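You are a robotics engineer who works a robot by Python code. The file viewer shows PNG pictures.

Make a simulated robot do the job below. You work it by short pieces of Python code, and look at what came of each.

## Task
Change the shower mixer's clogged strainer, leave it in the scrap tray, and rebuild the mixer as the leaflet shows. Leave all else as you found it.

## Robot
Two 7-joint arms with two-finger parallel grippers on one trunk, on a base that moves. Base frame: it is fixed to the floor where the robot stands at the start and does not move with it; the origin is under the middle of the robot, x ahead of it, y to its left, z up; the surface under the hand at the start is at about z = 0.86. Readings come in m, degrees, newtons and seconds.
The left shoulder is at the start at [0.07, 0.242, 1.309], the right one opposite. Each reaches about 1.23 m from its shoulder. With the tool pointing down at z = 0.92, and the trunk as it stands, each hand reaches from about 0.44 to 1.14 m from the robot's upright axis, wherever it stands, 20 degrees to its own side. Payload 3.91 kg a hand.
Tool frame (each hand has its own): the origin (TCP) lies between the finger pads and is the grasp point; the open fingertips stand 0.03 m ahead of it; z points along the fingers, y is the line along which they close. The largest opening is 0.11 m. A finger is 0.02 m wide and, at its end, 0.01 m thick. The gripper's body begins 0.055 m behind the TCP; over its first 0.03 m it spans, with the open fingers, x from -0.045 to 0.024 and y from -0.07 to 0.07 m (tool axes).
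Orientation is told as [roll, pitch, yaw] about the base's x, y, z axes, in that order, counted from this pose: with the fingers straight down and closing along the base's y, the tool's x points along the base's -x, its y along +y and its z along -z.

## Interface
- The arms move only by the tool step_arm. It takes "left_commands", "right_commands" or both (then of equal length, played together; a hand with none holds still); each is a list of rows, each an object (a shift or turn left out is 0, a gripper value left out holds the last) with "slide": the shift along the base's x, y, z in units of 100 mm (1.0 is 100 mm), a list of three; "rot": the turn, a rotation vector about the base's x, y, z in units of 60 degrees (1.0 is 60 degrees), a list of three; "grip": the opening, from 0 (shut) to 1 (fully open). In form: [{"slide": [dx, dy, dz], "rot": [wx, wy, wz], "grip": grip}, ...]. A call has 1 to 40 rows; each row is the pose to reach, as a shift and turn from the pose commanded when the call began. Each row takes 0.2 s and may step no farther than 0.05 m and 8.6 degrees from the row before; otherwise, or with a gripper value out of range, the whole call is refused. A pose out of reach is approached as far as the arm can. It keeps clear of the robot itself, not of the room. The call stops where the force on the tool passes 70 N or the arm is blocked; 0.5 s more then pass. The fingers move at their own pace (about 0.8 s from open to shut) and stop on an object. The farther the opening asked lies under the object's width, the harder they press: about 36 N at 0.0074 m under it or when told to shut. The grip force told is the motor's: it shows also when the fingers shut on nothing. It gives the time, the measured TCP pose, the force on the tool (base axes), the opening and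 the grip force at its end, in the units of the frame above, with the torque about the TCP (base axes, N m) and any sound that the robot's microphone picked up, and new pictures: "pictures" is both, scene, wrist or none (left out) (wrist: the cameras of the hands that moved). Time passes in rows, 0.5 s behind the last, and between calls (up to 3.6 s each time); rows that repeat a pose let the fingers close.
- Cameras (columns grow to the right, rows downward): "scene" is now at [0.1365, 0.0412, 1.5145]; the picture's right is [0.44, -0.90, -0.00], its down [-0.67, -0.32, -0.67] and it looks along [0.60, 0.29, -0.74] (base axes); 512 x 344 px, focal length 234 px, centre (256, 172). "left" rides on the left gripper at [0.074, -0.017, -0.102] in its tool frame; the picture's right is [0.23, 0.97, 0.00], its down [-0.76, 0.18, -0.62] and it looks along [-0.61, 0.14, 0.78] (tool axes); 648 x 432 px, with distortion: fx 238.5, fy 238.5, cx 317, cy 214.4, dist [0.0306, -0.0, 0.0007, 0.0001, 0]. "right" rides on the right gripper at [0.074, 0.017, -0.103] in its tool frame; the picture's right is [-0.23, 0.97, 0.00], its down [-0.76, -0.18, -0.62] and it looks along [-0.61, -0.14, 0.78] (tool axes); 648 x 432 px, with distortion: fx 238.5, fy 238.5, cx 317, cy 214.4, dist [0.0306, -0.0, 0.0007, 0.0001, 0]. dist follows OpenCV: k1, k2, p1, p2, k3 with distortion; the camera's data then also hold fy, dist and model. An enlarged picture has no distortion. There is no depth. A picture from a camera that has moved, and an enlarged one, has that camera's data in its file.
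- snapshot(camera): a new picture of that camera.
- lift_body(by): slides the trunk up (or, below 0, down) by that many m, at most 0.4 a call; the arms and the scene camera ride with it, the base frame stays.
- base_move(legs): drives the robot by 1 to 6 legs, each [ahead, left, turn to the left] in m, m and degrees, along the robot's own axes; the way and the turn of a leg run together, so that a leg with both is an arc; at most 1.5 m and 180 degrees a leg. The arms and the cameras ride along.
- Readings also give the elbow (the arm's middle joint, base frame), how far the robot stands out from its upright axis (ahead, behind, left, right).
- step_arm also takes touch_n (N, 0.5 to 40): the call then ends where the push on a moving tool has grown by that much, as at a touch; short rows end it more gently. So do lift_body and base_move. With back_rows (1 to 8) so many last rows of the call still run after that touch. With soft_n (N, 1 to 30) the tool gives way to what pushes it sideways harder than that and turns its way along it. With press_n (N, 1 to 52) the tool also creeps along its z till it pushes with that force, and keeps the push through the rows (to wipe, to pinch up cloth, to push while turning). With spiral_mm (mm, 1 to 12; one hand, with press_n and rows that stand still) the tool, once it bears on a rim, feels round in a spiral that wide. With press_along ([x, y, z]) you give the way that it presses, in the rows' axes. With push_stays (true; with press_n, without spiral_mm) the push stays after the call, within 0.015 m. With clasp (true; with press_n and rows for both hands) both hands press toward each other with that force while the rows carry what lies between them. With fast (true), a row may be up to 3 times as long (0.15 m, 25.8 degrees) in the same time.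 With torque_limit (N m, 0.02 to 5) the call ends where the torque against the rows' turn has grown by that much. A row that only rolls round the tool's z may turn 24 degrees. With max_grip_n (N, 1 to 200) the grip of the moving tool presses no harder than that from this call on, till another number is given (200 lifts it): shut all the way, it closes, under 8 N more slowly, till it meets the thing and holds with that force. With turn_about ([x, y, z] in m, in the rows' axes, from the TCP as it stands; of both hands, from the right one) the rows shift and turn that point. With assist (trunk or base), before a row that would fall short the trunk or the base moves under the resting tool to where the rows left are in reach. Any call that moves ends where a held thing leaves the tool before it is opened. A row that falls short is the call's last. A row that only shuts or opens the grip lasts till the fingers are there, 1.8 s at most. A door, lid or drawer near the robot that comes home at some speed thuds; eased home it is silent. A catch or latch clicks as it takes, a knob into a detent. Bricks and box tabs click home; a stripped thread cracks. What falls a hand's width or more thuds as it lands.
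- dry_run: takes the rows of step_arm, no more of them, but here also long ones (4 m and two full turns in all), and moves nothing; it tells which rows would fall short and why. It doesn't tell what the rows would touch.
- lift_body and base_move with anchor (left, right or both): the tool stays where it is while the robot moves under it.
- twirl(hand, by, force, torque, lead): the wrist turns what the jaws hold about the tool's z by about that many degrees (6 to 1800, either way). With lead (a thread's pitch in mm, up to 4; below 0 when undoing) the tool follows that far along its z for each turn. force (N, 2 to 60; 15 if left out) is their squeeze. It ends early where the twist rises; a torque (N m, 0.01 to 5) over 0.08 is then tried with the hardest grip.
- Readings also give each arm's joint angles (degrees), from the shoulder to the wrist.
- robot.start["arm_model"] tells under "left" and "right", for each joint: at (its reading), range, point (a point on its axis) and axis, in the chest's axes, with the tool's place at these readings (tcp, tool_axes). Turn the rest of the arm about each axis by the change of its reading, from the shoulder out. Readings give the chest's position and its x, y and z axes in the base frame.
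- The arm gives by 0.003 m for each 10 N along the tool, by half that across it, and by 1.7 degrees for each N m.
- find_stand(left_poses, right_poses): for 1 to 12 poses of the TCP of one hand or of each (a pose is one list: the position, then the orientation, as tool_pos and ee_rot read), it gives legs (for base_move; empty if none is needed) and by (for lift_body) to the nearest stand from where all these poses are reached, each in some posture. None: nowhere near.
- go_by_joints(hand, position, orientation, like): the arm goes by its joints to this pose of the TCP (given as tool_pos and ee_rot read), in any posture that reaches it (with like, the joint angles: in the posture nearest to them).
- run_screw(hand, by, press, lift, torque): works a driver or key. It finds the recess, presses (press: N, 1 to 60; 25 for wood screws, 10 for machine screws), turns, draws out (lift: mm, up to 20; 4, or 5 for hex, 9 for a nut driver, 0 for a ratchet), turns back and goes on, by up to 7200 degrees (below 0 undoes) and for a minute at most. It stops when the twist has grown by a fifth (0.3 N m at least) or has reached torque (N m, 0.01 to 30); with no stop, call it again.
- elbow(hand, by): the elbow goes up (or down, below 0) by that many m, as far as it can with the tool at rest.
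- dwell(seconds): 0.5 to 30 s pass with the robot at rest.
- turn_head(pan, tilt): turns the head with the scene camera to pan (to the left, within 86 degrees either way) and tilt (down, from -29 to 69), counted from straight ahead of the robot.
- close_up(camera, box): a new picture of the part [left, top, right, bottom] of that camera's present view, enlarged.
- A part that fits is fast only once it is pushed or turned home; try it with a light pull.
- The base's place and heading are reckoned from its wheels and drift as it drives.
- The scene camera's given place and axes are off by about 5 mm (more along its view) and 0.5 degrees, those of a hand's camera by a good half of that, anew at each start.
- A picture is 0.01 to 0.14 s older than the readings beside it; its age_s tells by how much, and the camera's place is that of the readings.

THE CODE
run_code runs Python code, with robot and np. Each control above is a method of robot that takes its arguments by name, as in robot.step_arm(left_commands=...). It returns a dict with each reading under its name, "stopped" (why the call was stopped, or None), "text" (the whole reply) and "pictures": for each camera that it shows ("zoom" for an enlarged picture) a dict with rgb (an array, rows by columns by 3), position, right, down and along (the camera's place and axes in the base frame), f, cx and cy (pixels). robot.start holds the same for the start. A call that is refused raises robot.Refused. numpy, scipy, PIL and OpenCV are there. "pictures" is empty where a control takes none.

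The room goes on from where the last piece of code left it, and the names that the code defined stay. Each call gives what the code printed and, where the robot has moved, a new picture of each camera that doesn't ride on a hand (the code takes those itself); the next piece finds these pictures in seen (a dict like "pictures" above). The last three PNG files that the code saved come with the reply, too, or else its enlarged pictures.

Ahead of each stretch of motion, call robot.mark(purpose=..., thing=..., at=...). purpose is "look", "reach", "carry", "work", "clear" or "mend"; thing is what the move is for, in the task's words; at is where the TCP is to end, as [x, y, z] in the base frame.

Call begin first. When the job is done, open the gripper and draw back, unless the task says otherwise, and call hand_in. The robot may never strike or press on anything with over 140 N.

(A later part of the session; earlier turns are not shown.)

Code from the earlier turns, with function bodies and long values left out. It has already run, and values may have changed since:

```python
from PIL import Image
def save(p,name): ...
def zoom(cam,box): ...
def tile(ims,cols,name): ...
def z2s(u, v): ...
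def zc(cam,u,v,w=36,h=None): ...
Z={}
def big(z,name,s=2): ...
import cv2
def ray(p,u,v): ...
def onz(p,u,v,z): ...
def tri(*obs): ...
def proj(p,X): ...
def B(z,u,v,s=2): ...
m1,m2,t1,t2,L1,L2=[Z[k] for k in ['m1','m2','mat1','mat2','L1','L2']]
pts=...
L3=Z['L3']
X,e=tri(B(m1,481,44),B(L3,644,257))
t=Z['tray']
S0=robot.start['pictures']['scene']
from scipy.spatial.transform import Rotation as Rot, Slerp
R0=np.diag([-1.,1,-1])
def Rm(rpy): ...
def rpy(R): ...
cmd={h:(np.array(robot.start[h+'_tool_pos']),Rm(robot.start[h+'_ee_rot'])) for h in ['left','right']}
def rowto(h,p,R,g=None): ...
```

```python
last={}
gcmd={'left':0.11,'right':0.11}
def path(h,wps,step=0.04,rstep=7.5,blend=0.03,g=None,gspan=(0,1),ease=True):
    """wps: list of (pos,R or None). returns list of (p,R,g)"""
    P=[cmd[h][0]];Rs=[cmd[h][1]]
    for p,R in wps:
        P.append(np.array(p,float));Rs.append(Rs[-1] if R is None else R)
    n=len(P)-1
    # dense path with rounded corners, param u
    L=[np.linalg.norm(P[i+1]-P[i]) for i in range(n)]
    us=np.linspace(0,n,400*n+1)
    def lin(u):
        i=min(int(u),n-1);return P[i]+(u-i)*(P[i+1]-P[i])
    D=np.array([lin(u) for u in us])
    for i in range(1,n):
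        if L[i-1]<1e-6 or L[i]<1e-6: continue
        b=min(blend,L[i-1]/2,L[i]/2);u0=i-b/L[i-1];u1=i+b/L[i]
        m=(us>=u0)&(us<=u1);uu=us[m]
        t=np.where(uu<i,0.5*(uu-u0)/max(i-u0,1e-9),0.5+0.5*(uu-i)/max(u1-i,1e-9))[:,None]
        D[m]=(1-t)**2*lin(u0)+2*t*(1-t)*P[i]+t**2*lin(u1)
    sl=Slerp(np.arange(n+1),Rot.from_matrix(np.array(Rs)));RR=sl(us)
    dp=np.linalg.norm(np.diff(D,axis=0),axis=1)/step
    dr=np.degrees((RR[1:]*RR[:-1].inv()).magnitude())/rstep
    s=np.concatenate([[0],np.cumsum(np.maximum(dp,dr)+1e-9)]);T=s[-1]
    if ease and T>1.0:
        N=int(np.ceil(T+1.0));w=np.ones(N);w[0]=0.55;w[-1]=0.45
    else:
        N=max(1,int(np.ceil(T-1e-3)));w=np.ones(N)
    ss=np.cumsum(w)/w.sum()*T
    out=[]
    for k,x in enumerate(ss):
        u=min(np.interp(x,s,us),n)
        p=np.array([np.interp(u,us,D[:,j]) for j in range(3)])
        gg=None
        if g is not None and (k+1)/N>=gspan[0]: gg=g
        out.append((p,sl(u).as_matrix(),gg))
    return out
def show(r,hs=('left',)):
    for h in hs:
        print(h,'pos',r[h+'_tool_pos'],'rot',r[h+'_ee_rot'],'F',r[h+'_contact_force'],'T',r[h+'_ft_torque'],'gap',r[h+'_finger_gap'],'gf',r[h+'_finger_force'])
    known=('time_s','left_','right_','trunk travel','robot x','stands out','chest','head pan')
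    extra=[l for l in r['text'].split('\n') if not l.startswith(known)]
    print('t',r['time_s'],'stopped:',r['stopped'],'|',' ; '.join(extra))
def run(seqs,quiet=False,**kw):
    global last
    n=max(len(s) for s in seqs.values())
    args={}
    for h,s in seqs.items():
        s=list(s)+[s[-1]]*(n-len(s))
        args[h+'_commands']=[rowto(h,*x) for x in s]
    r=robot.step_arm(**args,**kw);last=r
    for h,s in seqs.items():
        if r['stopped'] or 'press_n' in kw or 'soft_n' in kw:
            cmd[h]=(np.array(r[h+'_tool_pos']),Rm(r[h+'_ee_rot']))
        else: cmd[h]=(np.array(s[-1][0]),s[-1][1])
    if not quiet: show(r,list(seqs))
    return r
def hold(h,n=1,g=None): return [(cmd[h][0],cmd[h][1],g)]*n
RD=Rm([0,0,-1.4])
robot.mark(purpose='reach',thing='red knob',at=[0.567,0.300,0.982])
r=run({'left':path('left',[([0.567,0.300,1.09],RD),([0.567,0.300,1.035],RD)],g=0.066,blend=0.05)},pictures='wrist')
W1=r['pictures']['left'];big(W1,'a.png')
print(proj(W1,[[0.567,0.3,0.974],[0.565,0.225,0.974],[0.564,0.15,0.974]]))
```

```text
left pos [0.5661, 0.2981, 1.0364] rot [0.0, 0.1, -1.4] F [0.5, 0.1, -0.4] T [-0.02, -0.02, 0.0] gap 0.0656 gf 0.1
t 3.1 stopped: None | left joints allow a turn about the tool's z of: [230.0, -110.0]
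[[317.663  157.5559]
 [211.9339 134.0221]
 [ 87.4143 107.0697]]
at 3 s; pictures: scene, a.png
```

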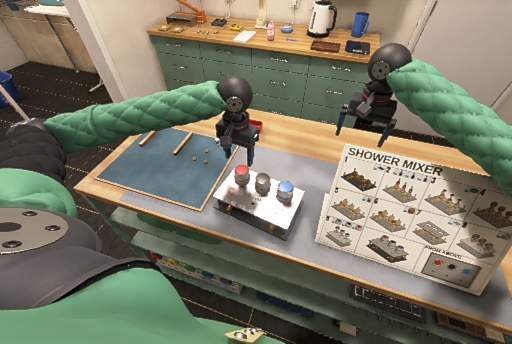

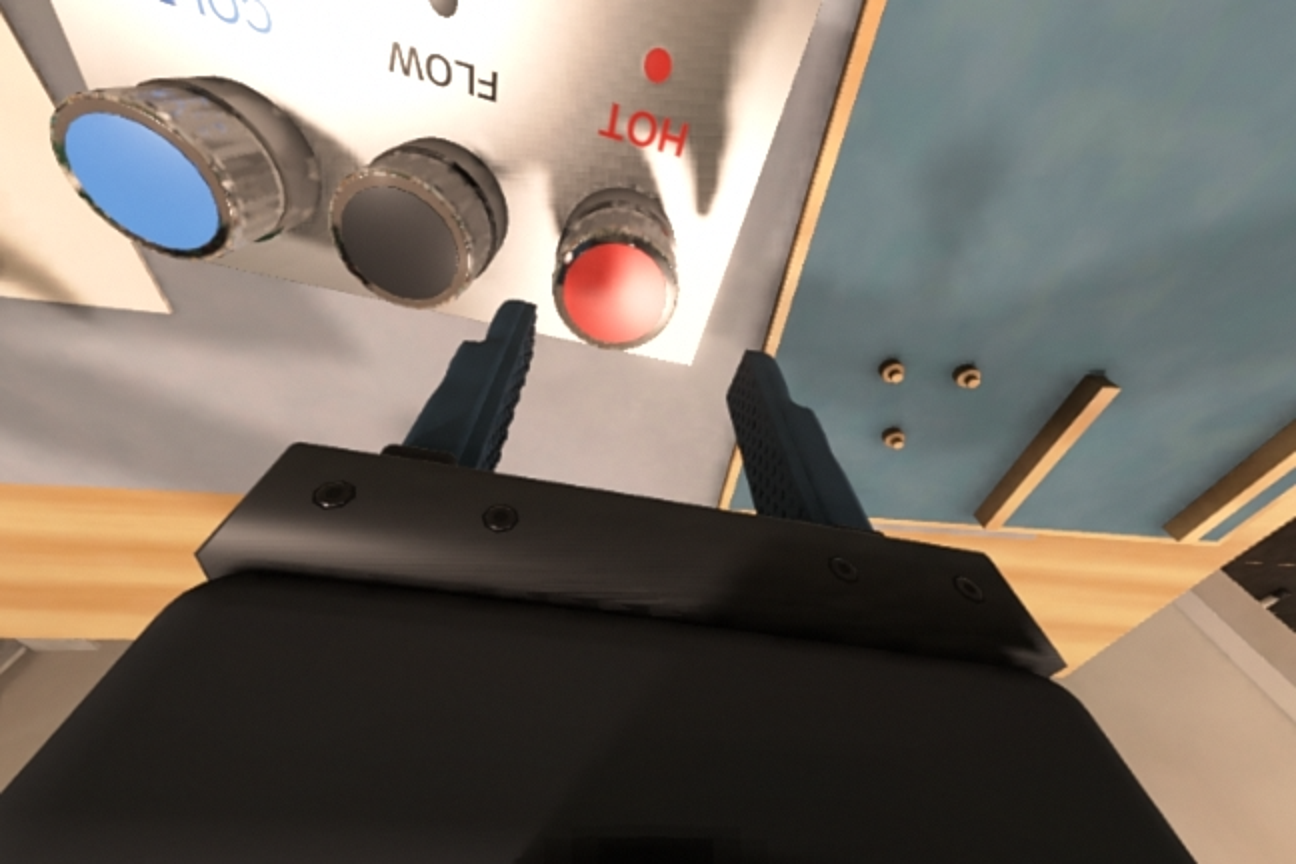

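```python
r=robot.snapshot(camera='left');print(r['text'],r.keys());W1b=r['pictures']['left'];print(W1['position'],W1b['position'])
Z['k1']=zc('left',310,135,100);Z['k2']=zc('left',130,90,130);Z['k3']=zc('left',500,210,90)
big(Z['k1'],'a.png');big(Z['k2'],'b.png');big(Z['k3'],'c.png')
print(Z['k1']['position'])
```

```text
taken dict_keys(['stopped', 'text', 'taken', 'pictures'])
[0.492  0.2844 1.1386] [0.492  0.2844 1.1386]
[0.492  0.2844 1.1386]
at 3 s; pictures: a.png, b.png, c.png
```

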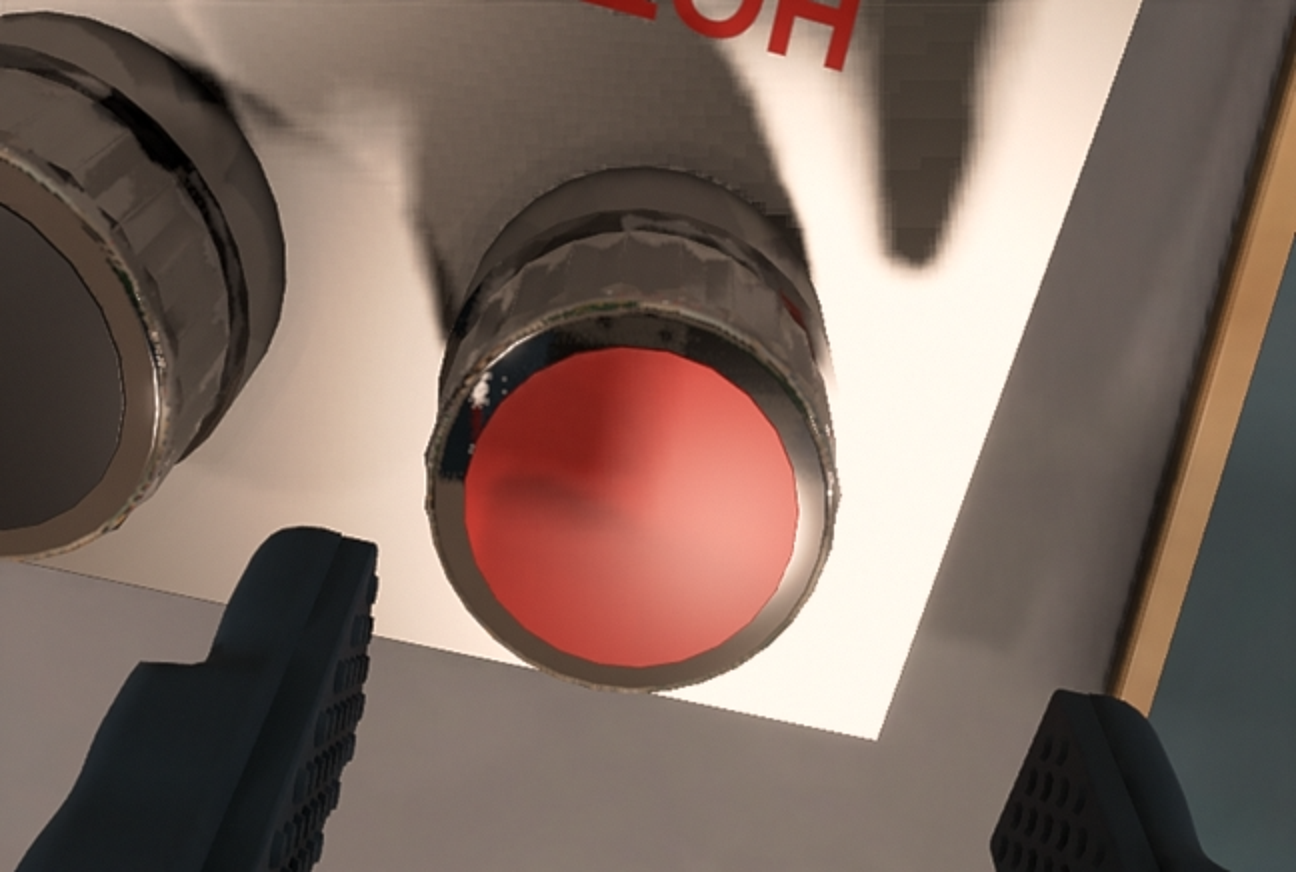

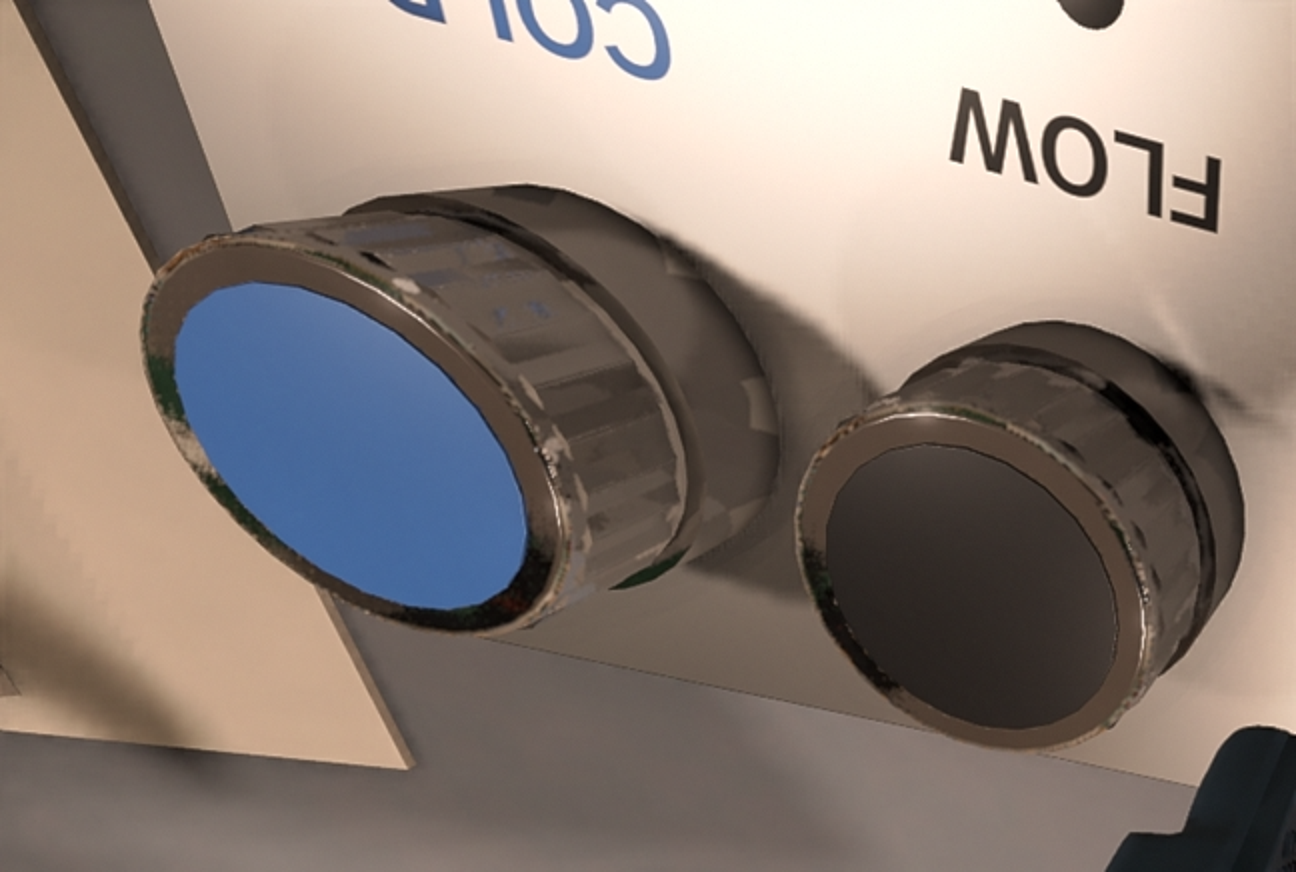

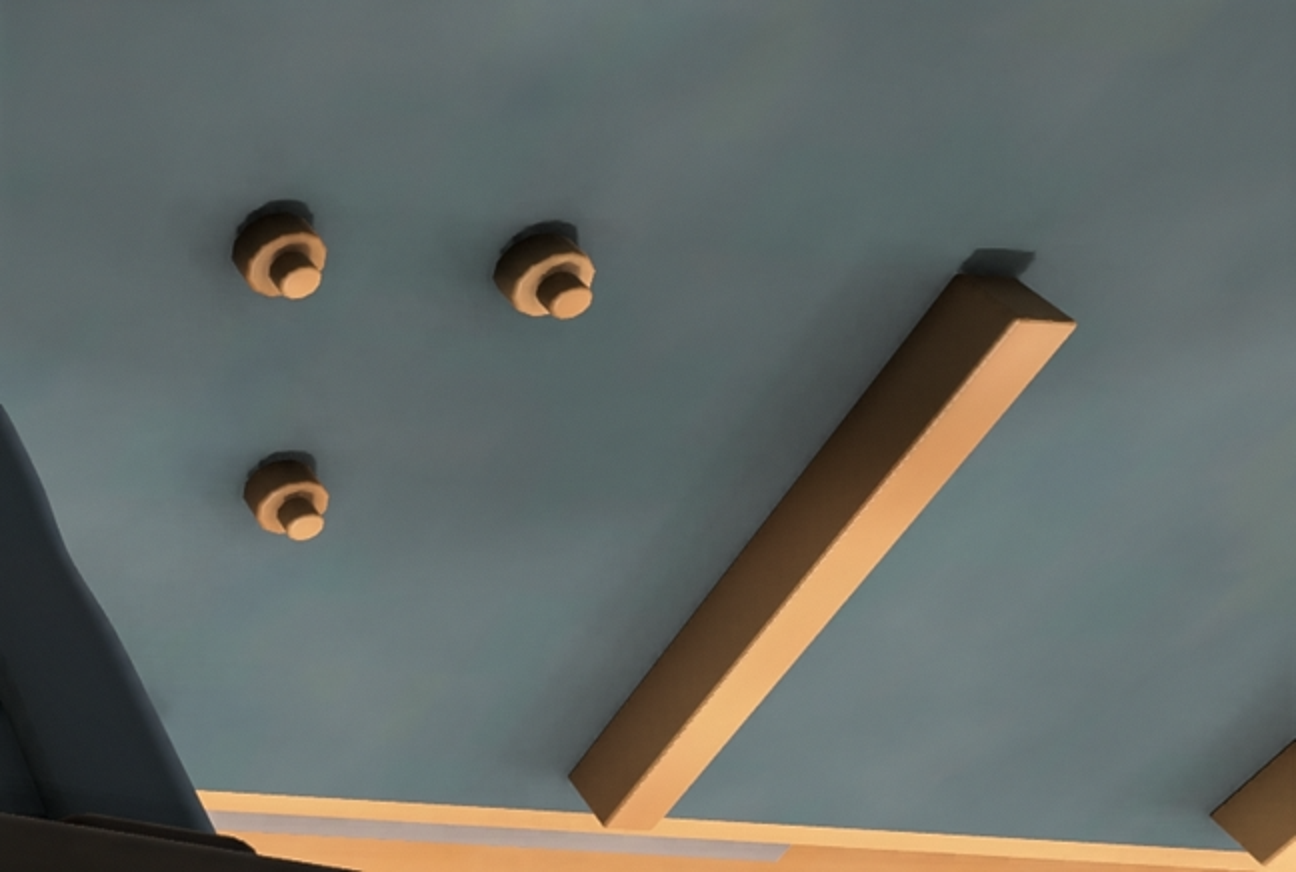

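```python
from scipy.optimize import least_squares
k1,k2,k3=Z['k1'],Z['k2'],Z['k3']
def fix(p,c):
    """apply mount correction c=(dt(3) in cam axes, rotvec(3) in cam axes)"""
    M=np.stack([p['right'],p['down'],p['along']],1).astype(float)
    q=dict(p);q['position']=np.array(p['position'])+M@c[:3]
    M2=M@Rot.from_rotvec(c[3:6]).as_matrix();q['right'],q['down'],q['along']=M2.T
    return q
def circ_c(z,pl,zz):
    P=np.array([onz(*B(z,*uv),zz)[:2] for uv in pl]);A=np.c_[2*P,np.ones(len(P))];s=np.linalg.lstsq(A,(P**2).sum(1),rcond=None)[0]
    c=np.array([s[0],s[1],zz]);return (z,*proj(z,c)),np.sqrt(s[2]+s[0]**2+s[1]**2)
cr,rr=circ_c(k1,[(465,500),(630,348),(799,515),(630,666),(510,391),(750,626)],0.974)
ck,rk=circ_c(k2,[(826,545),(935,443),(1118,630),(1010,729),(1065,505),(872,660)],0.974)
cb,rb=circ_c(k2,[(175,360),(255,282),(527,530),(445,609),(440,352),(262,530)],0.974)
print(rr,rk,rb)
OBS=[]
def add(name,cam,o): OBS.append((name,cam,o))
for k,o in pts.items():
    add(k,'s',o[0]);add(k,'l',o[1])
for k,o in [('pegA',B(k3,301,282)),('pegB',B(k3,571,302)),('pegC',B(k3,305,526)),('r1n_r',B(k3,1016,320)),('r1n_l',B(k3,1076,323)),('r1f_r',B(k3,606,826)),('r2f_r',B(k3,1264,864)),
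  ('FL',B(k1,878,740)),('FL',B(L3,644,257)),('red',cr),('blk',ck),('blue',cb),('reddot',B(W1,657,65))]: add(k,'l',o)
for k,o in [('FL',B(m1,481,44)),('red',B(m1,537,93)),('blk',B(m1,798,195)),('blue',B(m2,590,119)),('reddot',B(m1,417,397))]: add(k,'s',o)
TP1=(np.array(last['left_tool_pos']),Rm(last['left_ee_rot']))
FING=[(TP1,0.0656,1,1,B(k1,1057,690)),(TP1,0.0656,-1,1,B(k1,991,848)),(TP1,0.0656,1,-1,B(k1,376,543))]
def BA(verbose=True):
    names=sorted(set(o[0] for o in OBS))
    X0=[tri(*[o[2] for o in OBS if o[0]==n])[0] for n in names]
    def res(x):
        c={'l':x[:6],'s':x[6:12],'r':x[12:18]};w=x[18];X=x[19:].reshape(-1,3);out=[]
        out+=list(x[:3]/0.003)+list(x[3:6]/0.005)+list(x[6:9]/0.006)+list(x[9:12]/0.009)+list(x[12:15]/0.003)+list(x[15:18]/0.005)+[(w-0.008)/0.002]
        for n,cam,(p,u,v) in OBS:
            out+=list((proj(fix(p,c[cam]),X[names.index(n)])-[u,v])/p['f']/(0.0012 if cam=='s' else 0.002))
        for (tp,tR),g,sx,sy,(p,u,v) in FING:
            out+=list((proj(fix(p,c['l']),tp+tR@[sx*w,sy*g/2,0.03])-[u,v])/p['f']/0.005)
        return np.array(out)
    s=least_squares(res,np.r_[np.zeros(18),0.008,np.ravel(X0)],loss='soft_l1')
    x=s.x;C={'l':x[:6],'s':x[6:12],'r':x[12:18]};XX=dict(zip(names,x[19:].reshape(-1,3)))
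    if verbose:
        print(C,x[18],'rms',np.sqrt(np.mean(s.fun**2)),'max',np.abs(s.fun).max());print(s.fun[-2*len(FING):])
        for n in names: print(n,XX[n])
    return C,XX
C,XX=BA()
```

```text
0.01850793093720368 0.018542678712607535 0.018982503782283153
{'l': array([-0.0024,  0.0006, -0.0002,  0.0002,  0.0004,  0.0038]), 's': array([ 0.0046,  0.0073, -0.003 , -0.0021,  0.004 ,  0.005 ]), 'r': array([-0.,  0., -0.,  0.,  0.,  0.])} 0.009465513635030372 rms 0.2680299419471549 max 1.2172453099280733
[ 0.0852 -0.1693 -0.0092 -0.1554 -0.3327  0.2653]
FL [0.615  0.3379 0.9186]
blk [0.5611 0.2146 0.9706]
blue [0.5587 0.1398 0.9704]
matcorner [0.7286 0.8451 0.8613]
new [0.7359 0.5004 0.8877]
pegA [0.6222 0.4818 0.875 ]
pegB [0.6163 0.5315 0.875 ]
pegC [0.6737 0.5128 0.8749]
r1f_r [0.7413 0.6264 0.8769]
r1n_l [0.6013 0.6213 0.877 ]
r1n_r [0.6029 0.6096 0.8777]
r2f_r [0.723  0.7863 0.8767]
r2n_bot [0.5839 0.7696 0.8636]
r2n_l [0.5832 0.7817 0.8761]
r2n_r [0.5841 0.7691 0.8778]
red [0.5636 0.2896 0.9706]
reddot [0.4964 0.2913 0.9204]
at 3 s; pictures: none, as the robot has not moved
```

```python
def FX(p,cam='l'): return fix(p,C[cam])
def draw(z,cam,circles,name=None,s=2,ptsl=()):
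    im=np.array(Image.fromarray(np.asarray(z['rgb']).astype(np.uint8)).resize((z['rgb'].shape[1]*s,z['rgb'].shape[0]*s),Image.BICUBIC))
    q=FX(z,cam);a=np.linspace(0,2*np.pi,48,endpoint=False)
    for (c,r,zz) in circles:
        for uv in proj(q,np.c_[c[0]+r*np.cos(a),c[1]+r*np.sin(a),0*a+zz]):
            cv2.circle(im,tuple(int(round((t+.5)*s-.5)) for t in uv),1,(0,255,0),-1)
    for X in ptsl:
        cv2.circle(im,tuple(int(round((t+.5)*s-.5)) for t in proj(q,X)),3,(255,0,255),-1)
    if name: Image.fromarray(im).save(name)
    return im
cl=[]
for n in ['red','blk','blue']:
    c=XX[n];cl+=[(c,0.023,0.969),(c,0.023,0.943),(c,0.025,0.941),(c,0.025,0.9195)]
draw(k2,'l',cl,'a.png');draw(m2,'s',cl,'b.png')
E=Z['edge']
print([onz(*B(FX(E,'s'),*uv),0.9195) for uv in [(241,12),(876,293)]],onz(*B(FX(m2,'s'),818,180),0.9195))
print('table edge',[onz(*B(FX(E,'s'),*uv),0.86) for uv in [(0,250),(500,412),(1023,582)]])
print('base',[onz(*B(FX(E,'s'),*uv),0.866) for uv in [(244,102),(864,386),(1016,55)]])
```

```text
[array([0.4655, 0.3419, 0.9195]), array([0.4588, 0.093 , 0.9195])] [0.606  0.089  0.9195]
table edge [array([0.3698, 0.3942, 0.86  ]), array([0.3931, 0.2   , 0.86  ]), array([0.4146, 0.0195, 0.86  ])]
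base [array([0.46  , 0.3456, 0.866 ]), array([0.4532, 0.0897, 0.866 ]), array([0.6087, 0.085 , 0.866 ])]
at 3 s; pictures: a.png, b.png
```

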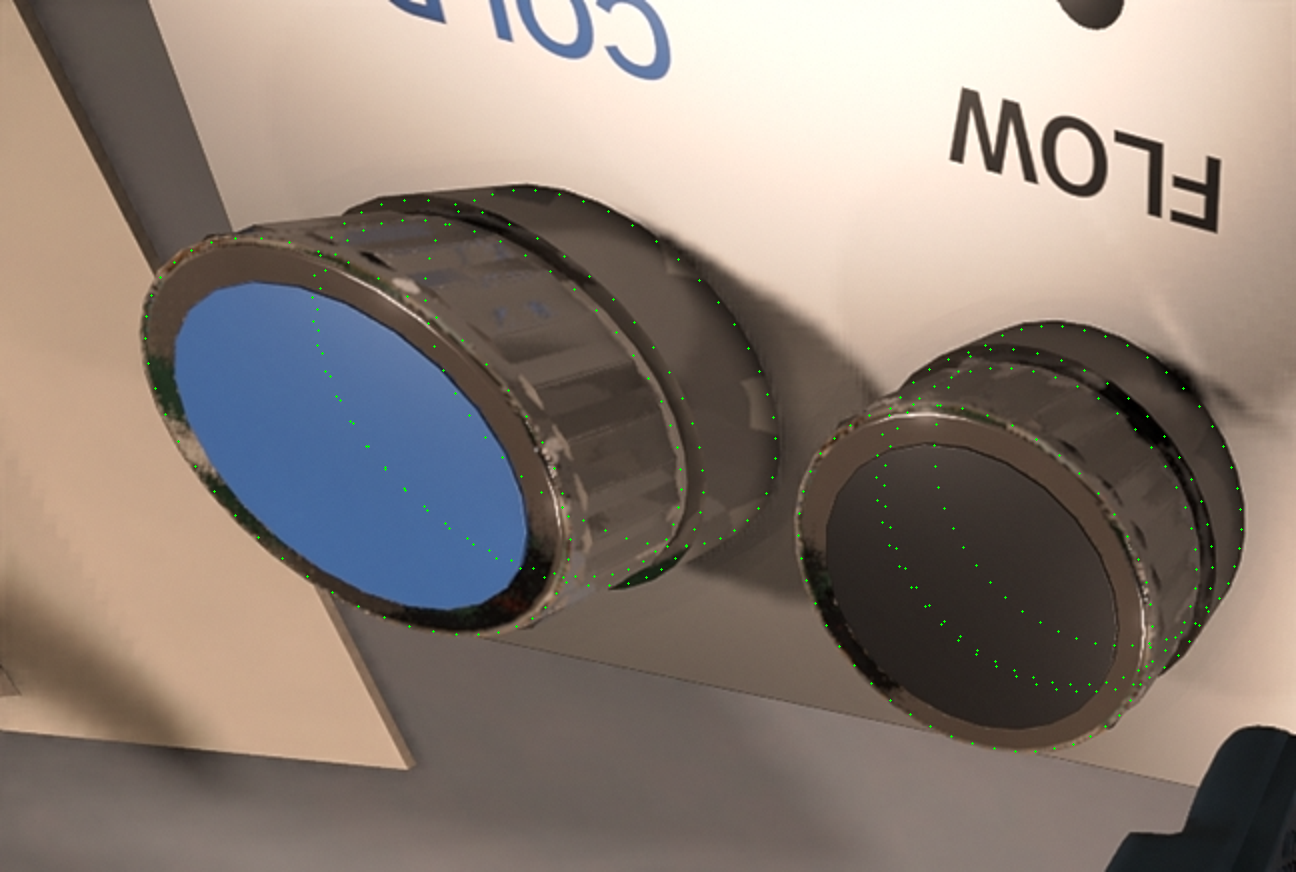

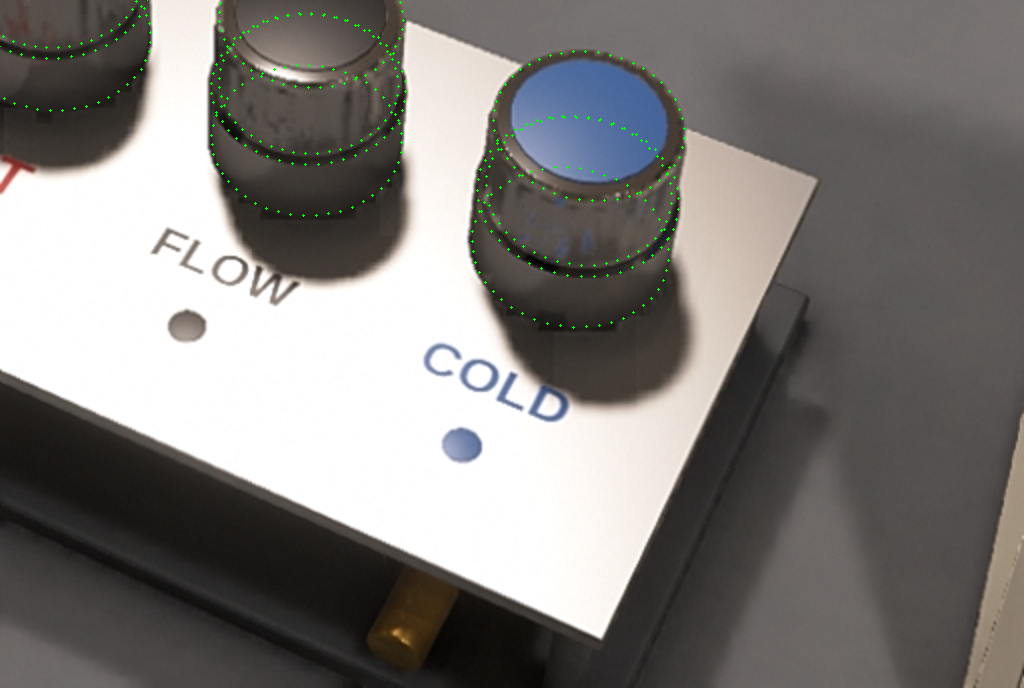

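```python
def sync(h,r=None):
    r=r or last;cmd[h]=(np.array(r[h+'_tool_pos']),cmd[h][1])
sync('left')
KN={'red':np.array([0.5635,0.2897]),'blk':np.array([0.5611,0.2147]),'blue':np.array([0.5588,0.1397])}
zk=0.978
robot.mark(purpose='reach',thing='red knob',at=[*KN['red'],zk])
s=path('left',[([*KN['red'],1.012],RD),([*KN['red'],zk],RD)],step=0.02,blend=0.012)
r=run({'left':s+[(s[-1][0],RD,None),(s[-1][0],RD,0.0)]},max_grip_n=30,pictures='wrist')
big(r['pictures']['left'],'a.png')
```

```text
left pos [0.5628, 0.2887, 0.9785] rot [-0.1, 0.0, -1.5] F [-0.2, -2.1, 1.6] T [0.03, -0.01, 0.04] gap 0.0465 gf 28.1
t 5.2 stopped: None | left joints allow a turn about the tool's z of: [230.0, -120.0]
at 5 s; pictures: scene, a.png
```

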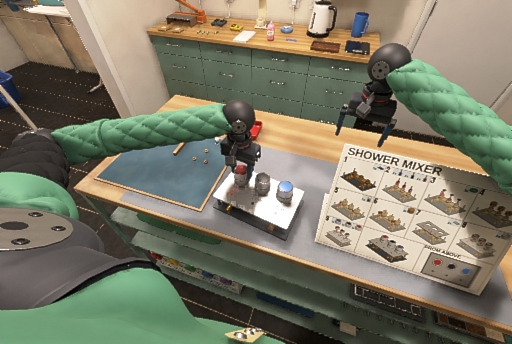

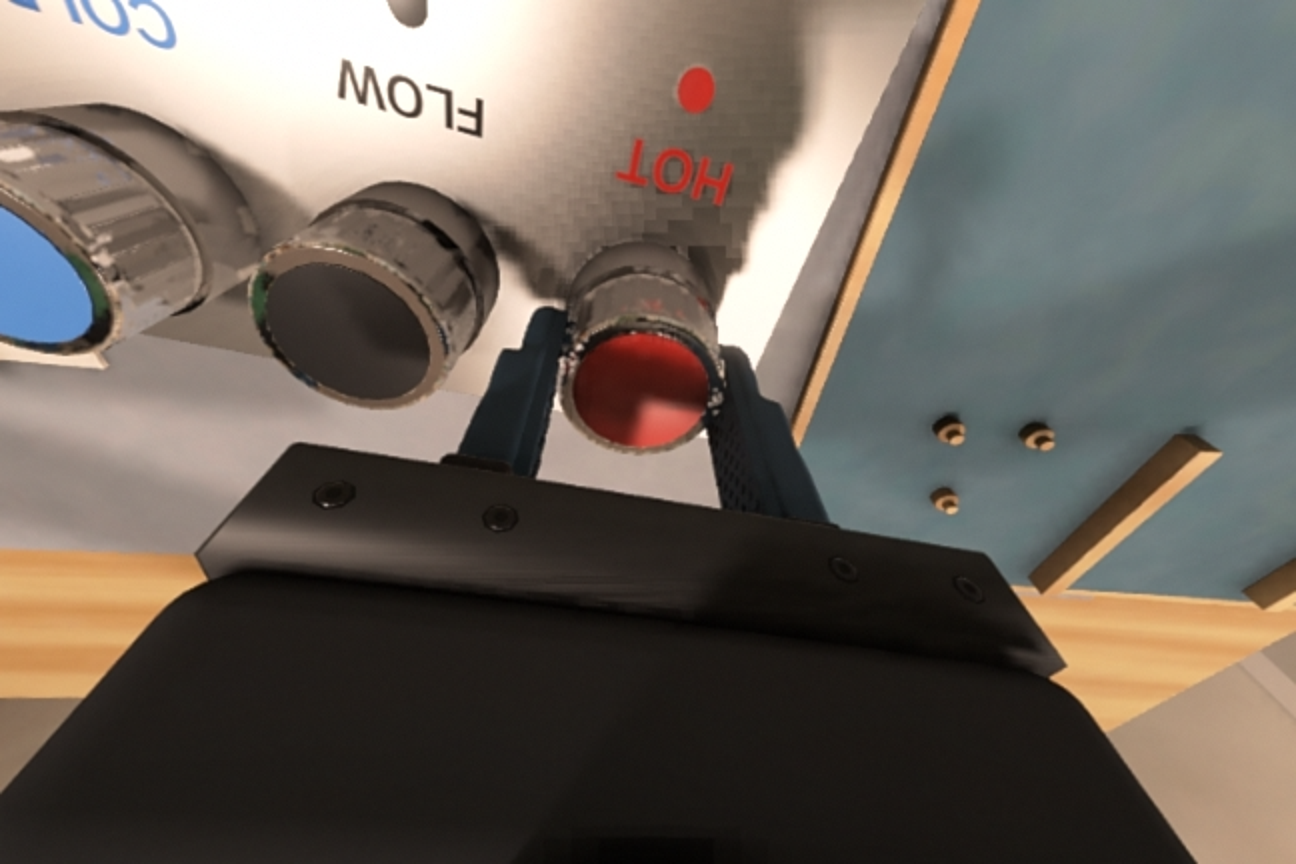

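```python
G={}
G['red']=dict(meas=np.array(last['left_tool_pos']),cmd=cmd['left'][0].copy(),F=last['left_contact_force'])
robot.mark(purpose='work',thing='red knob',at=[*KN['red'],zk+0.035])
p=cmd['left'][0]
r=run({'left':path('left',[(p+[0,0,0.03],RD)],step=0.005,ease=False)},touch_n=14,pictures='wrist')
big(r['pictures']['left'],'a.png')
big(zc('scene',250,175,42),'b.png')
```

```text
left pos [0.5629, 0.289, 1.0088] rot [-0.1, 0.1, -1.5] F [-0.6, 0.2, -0.8] T [0.06, 0.0, 0.02] gap 0.0465 gf 27.6
t 6.8 stopped: None | left joints allow a turn about the tool's z of: [230.0, -120.0] ; heard: pop
at 7 s; pictures: scene, a.png, b.png
```

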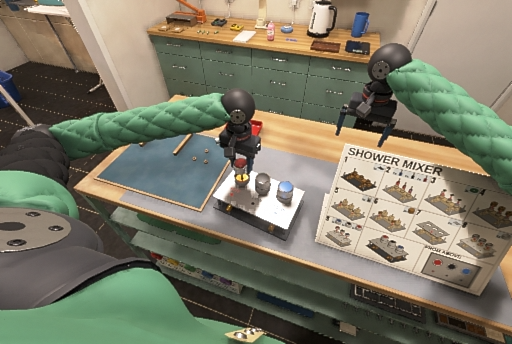

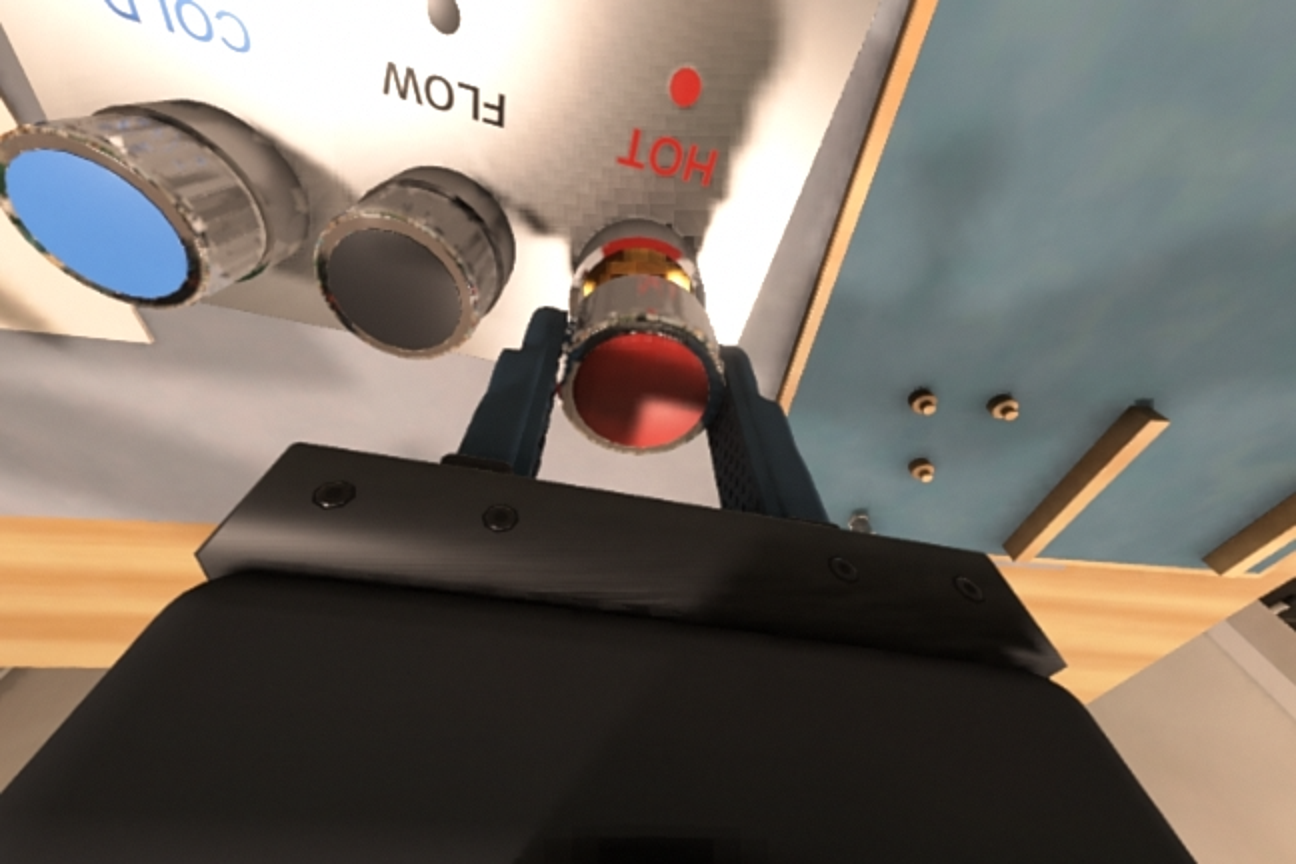

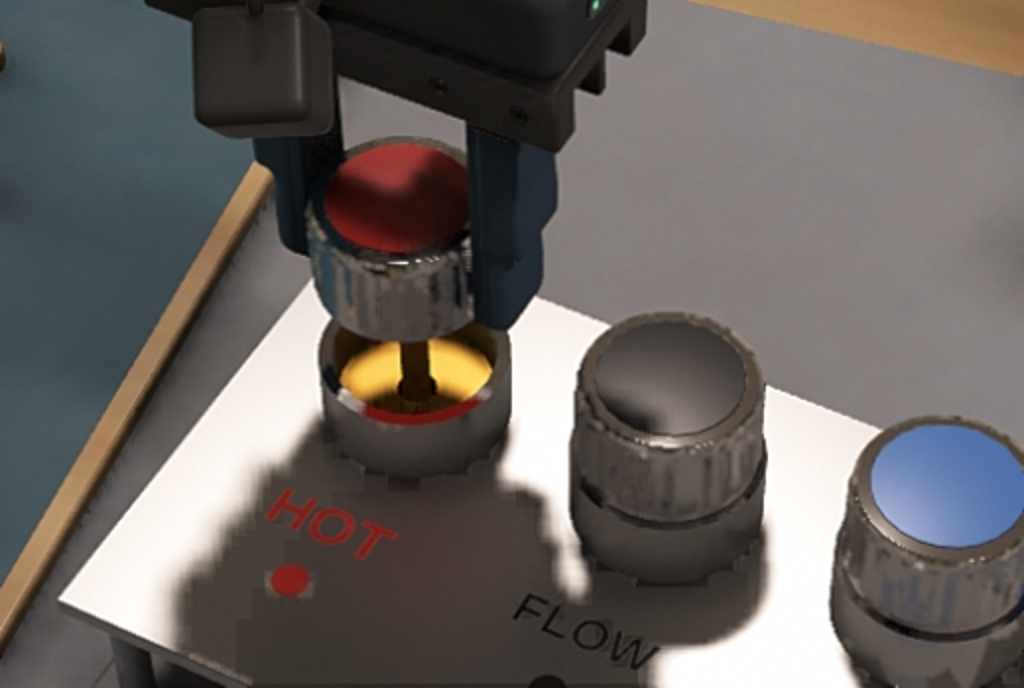

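```python
PK={'red':np.array([0.47,0.67]),'blk':np.array([0.47,0.59]),'blue':np.array([0.47,0.51])}
robot.mark(purpose='carry',thing='red knob',at=[*PK['red'],0.897])
p=cmd['left'][0]
r=run({'left':path('left',[([p[0],p[1],1.025],RD),([0.5,0.5,1.01],RD),([*PK['red'],0.96],RD),([*PK['red'],0.906],RD)],blend=0.04)})
r=run({'left':path('left',[([*PK['red'],0.890],RD)],step=0.003,ease=False)},touch_n=3,pictures='wrist')
big(r['pictures']['left'],'a.png')
```

```text
left pos [0.471, 0.6684, 0.9055] rot [-0.1, 0.1, -1.5] F [0.4, 0.1, -0.8] T [0.02, 0.0, -0.01] gap 0.0465 gf 27.9
t 10.5 stopped: None | left joints allow a turn about the tool's z of: [190.0, -150.0]
left pos [0.4689, 0.6703, 0.8987] rot [-0.2, 0.1, -1.5] F [0.1, -0.5, 0.2] T [-0.02, 0.0, 0.01] gap 0.0465 gf 27.6
t 11.9 stopped: stopped in row 5 (left hand): the force on the tool changed by as much as was asked; the commanded pose now lies on the row's line, as far along as the tool got | left joints allow a turn about the tool's z of: [190.0, -150.0] ; stopped in row 5 (left hand): the force on the tool changed by as much as was asked; the commanded pose now lies on the row's line, as far along as the tool got
at 12 s; pictures: scene, a.png
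```

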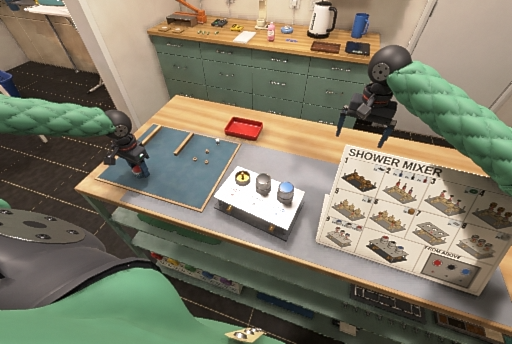

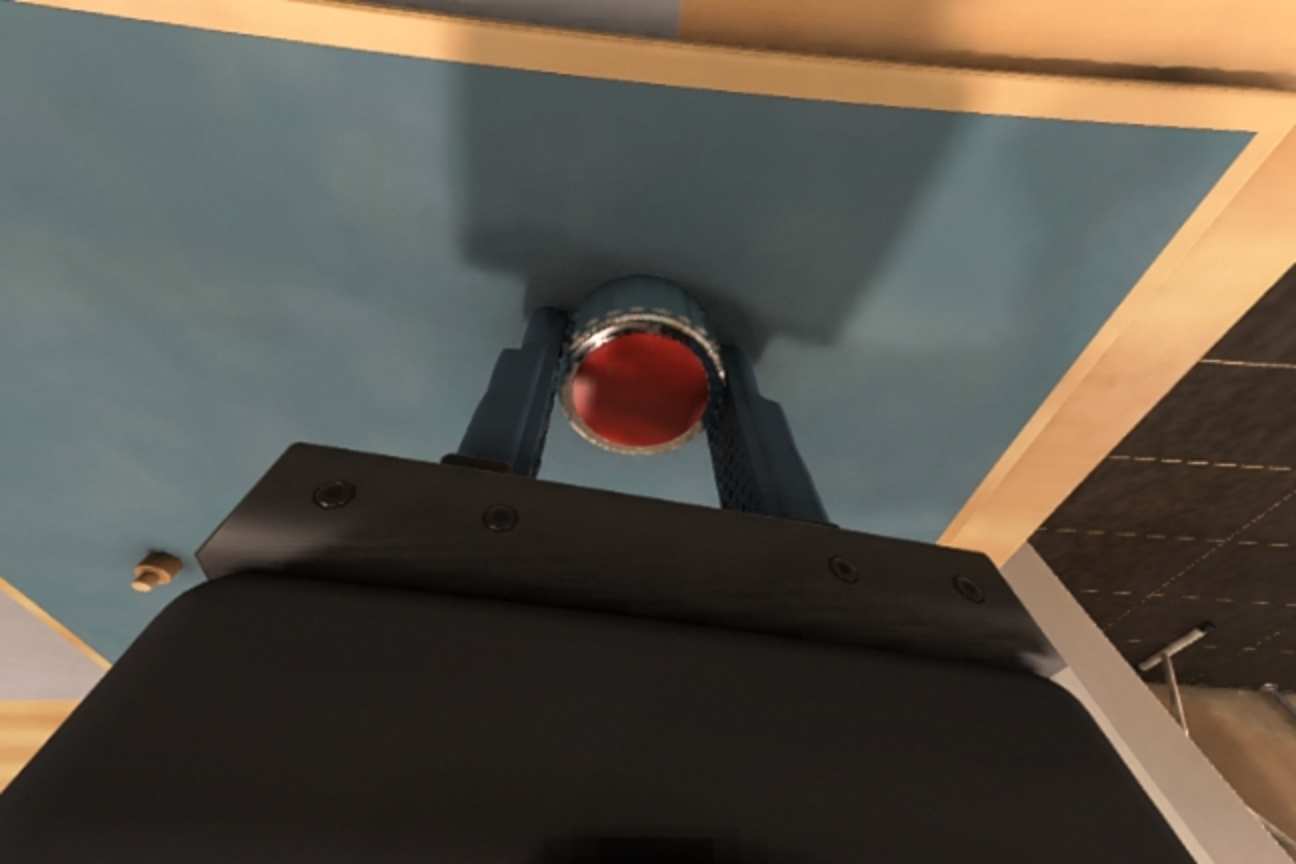

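```python
def run(seqs,quiet=False,**kw):
    global last
    n=max(len(s) for s in seqs.values())
    args={}
    for h,s in seqs.items():
        s=list(s)+[s[-1]]*(n-len(s))
        args[h+'_commands']=[rowto(h,*x) for x in s]
    r=robot.step_arm(**args,**kw);last=r
    for h,s in seqs.items():
        m=np.array(r[h+'_tool_pos'])
        if r['stopped'] and "row's line" in r['stopped'] and 'press_n' not in kw:
            Pp=[cmd[h]]+[(x[0],x[1]) for x in s];best=None
            for (a,Ra),(b,Rb) in zip(Pp[:-1],Pp[1:]):
                d=b-a;t=np.clip((m-a)@d/max(d@d,1e-12),0,1);q=a+t*d;e=np.linalg.norm(q-m)
                if best is None or e<best[0]: best=(e,q,Rb)
            cmd[h]=(best[1],best[2])
        elif r['stopped'] or 'press_n' in kw or 'soft_n' in kw:
            cmd[h]=(m,Rm(r[h+'_ee_rot']))
        else: cmd[h]=(np.array(s[-1][0]),s[-1][1])
    if not quiet: show(r,list(seqs))
    return r
def show(r,hs=('left',)):
    for h in hs:
        print(h,'pos',r[h+'_tool_pos'],'err',np.round((np.array(r[h+'_tool_pos'])-cmd[h][0])*1000,1),'rot',r[h+'_ee_rot'],'F',r[h+'_contact_force'],'T',r[h+'_ft_torque'],'gap',r[h+'_finger_gap'],'gf',r[h+'_finger_force'])
    known=('time_s','left_','right_','trunk travel','robot x','stands out','chest','head pan','left joints allow','right joints allow','stopped in')
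    extra=[l for l in r['text'].split('\n') if not l.startswith(known)]
    print('   t',r['time_s'],'stopped:',(r['stopped'] or '')[:110],'|',' ; '.join(extra))
def meas(h='left'): return np.array(last[h+'_tool_pos'])
cmd['left']=(np.array([*PK['red'],0.8987]),RD)
G['red']['park']=meas()
def release(h,g,thing):
    robot.mark(purpose='clear',thing=thing,at=[float(x) for x in cmd[h][0]+[0,0,0.05]])
    return run({h:hold(h,1,g)},quiet=True)
release('left',0.064,'red knob')
robot.mark(purpose='reach',thing='black knob',at=[*KN['blk'],zk])
p=cmd['left'][0]
r=run({'left':path('left',[([p[0],p[1],0.97],RD),([0.53,0.40,1.03],RD),([*KN['blk'],1.035],RD),([*KN['blk'],zk+0.012],RD)],blend=0.03)},pictures='wrist')
big(r['pictures']['left'],'a.png')
```

```text
left pos [0.5597, 0.2137, 0.991] err [-1.4 -1.   1. ] rot [-0.1, 0.1, -1.6] F [0.4, -0.1, 0.0] T [-0.04, 0.02, 0.01] gap 0.0642 gf 0.0
   t 17.2 stopped:  |
at 17 s; pictures: scene, a.png
```

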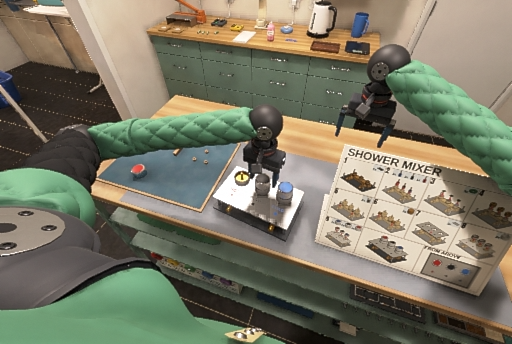

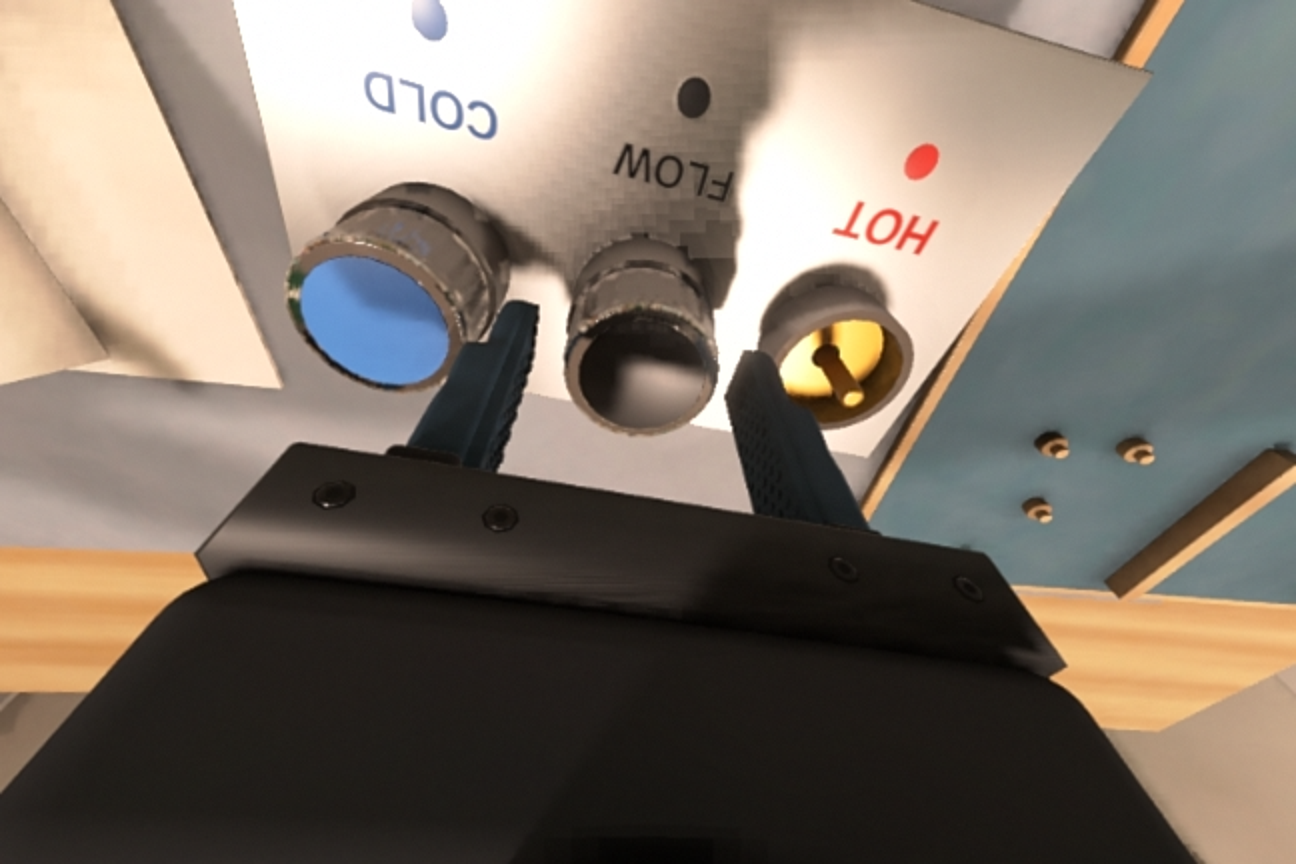

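```python
def grip_at(key,xy,z,f=30,R=None,h='left',pics=None):
    R=RD if R is None else R
    s=path(h,[([*xy,z],R)],step=0.015,ease=False)
    kw={'pictures':pics} if pics else {}
    r=run({h:s+[(s[-1][0],R,0.0)]},max_grip_n=f,**kw)
    G.setdefault(key,{}).update(meas=meas(h),cmd=cmd[h][0].copy(),F=r[h+'_contact_force'],gap=r[h+'_finger_gap'])
    return r
def pull(thing,d=0.012,tn=14,h='left',**kw):
    p=cmd[h][0]
    robot.mark(purpose='work',thing=thing,at=[float(x) for x in p+[0,0,d]])
    return run({h:path(h,[(p+[0,0,d],None)],step=0.005,ease=False)},touch_n=tn,**kw)
def park(key,thing,xy,ztouch,zup,g,via=None):
    robot.mark(purpose='carry',thing=thing,at=[*xy,ztouch])
    p=cmd['left'][0]
    mid=[(p[0]+xy[0])/2,max(0.40,(p[1]+xy[1])/2),zup] if via is None else via
    r=run({'left':path('left',[([p[0],p[1],zup],None),(mid,None),([*xy,ztouch+0.06],None),([*xy,ztouch+0.005],None)],blend=0.025)})
    assert not r['stopped']
    r=run({'left':path('left',[([*xy,ztouch-0.005],None)],step=0.003,ease=False)},touch_n=3)
    assert r['stopped']
    G[key]['park']=meas();G[key]['parkcmd']=cmd['left'][0].copy()
    release('left',g,thing)
G['red']['parkcmd']=np.array([*PK['red'],0.8987])
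r=grip_at('blk',KN['blk'],zk)
assert 0.044<r['left_finger_gap']<0.049
r=pull('black knob');assert not r['stopped']
park('blk','black knob',PK['blk'],0.8985,1.035,0.064)
robot.mark(purpose='reach',thing='blue knob',at=[*KN['blue'],zk])
p=cmd['left'][0]
r=run({'left':path('left',[([p[0],p[1],0.97],RD),([0.53,0.36,1.025],RD),([*KN['blue'],1.035],RD),([*KN['blue'],zk+0.012],RD)],blend=0.03)},pictures='wrist')
big(r['pictures']['left'],'a.png')
```

```text
left pos [0.5588, 0.2135, 0.9795] err [-2.3 -1.2  1.5] rot [-0.2, -0.3, -1.6] F [-1.1, 3.5, 2.4] T [0.05, -0.06, -0.01] gap 0.0463 gf 27.7
   t 18.4 stopped:  | 
left pos [0.5604, 0.2131, 0.9919] err [-0.7 -1.6  1.9] rot [-0.2, 0.0, -1.6] F [0.4, 0.1, -0.6] T [0.03, -0.01, 0.02] gap 0.0463 gf 27.3
   t 19.5 stopped:  | heard: pop
left pos [0.4681, 0.5891, 0.903] err [-1.9 -0.9 -0.5] rot [0.1, -0.1, -1.5] F [-0.2, 0.3, -0.8] T [0.02, 0.02, 0.01] gap 0.0463 gf 27.2
   t 22.8 stopped:  | 
left pos [0.4686, 0.5883, 0.8999] err [-1.4 -1.7  0. ] rot [0.0, 0.0, -1.5] F [-0.2, 0.0, -0.3] T [0.03, -0.01, 0.01] gap 0.0463 gf 27.3
   t 24.0 stopped: stopped in row 4 (left hand): the force on the tool changed by as much as was asked; the commanded pose now li | 
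left pos [0.5575, 0.1424, 0.9915] err [-1.3  2.7  1.5] rot [0.0, 0.0, -1.5] F [-0.1, 0.0, -0.3] T [-0.02, 0.01, -0.01] gap 0.0644 gf 0.1
   t 28.4 stopped:  |
at 28 s; pictures: scene, a.png
```

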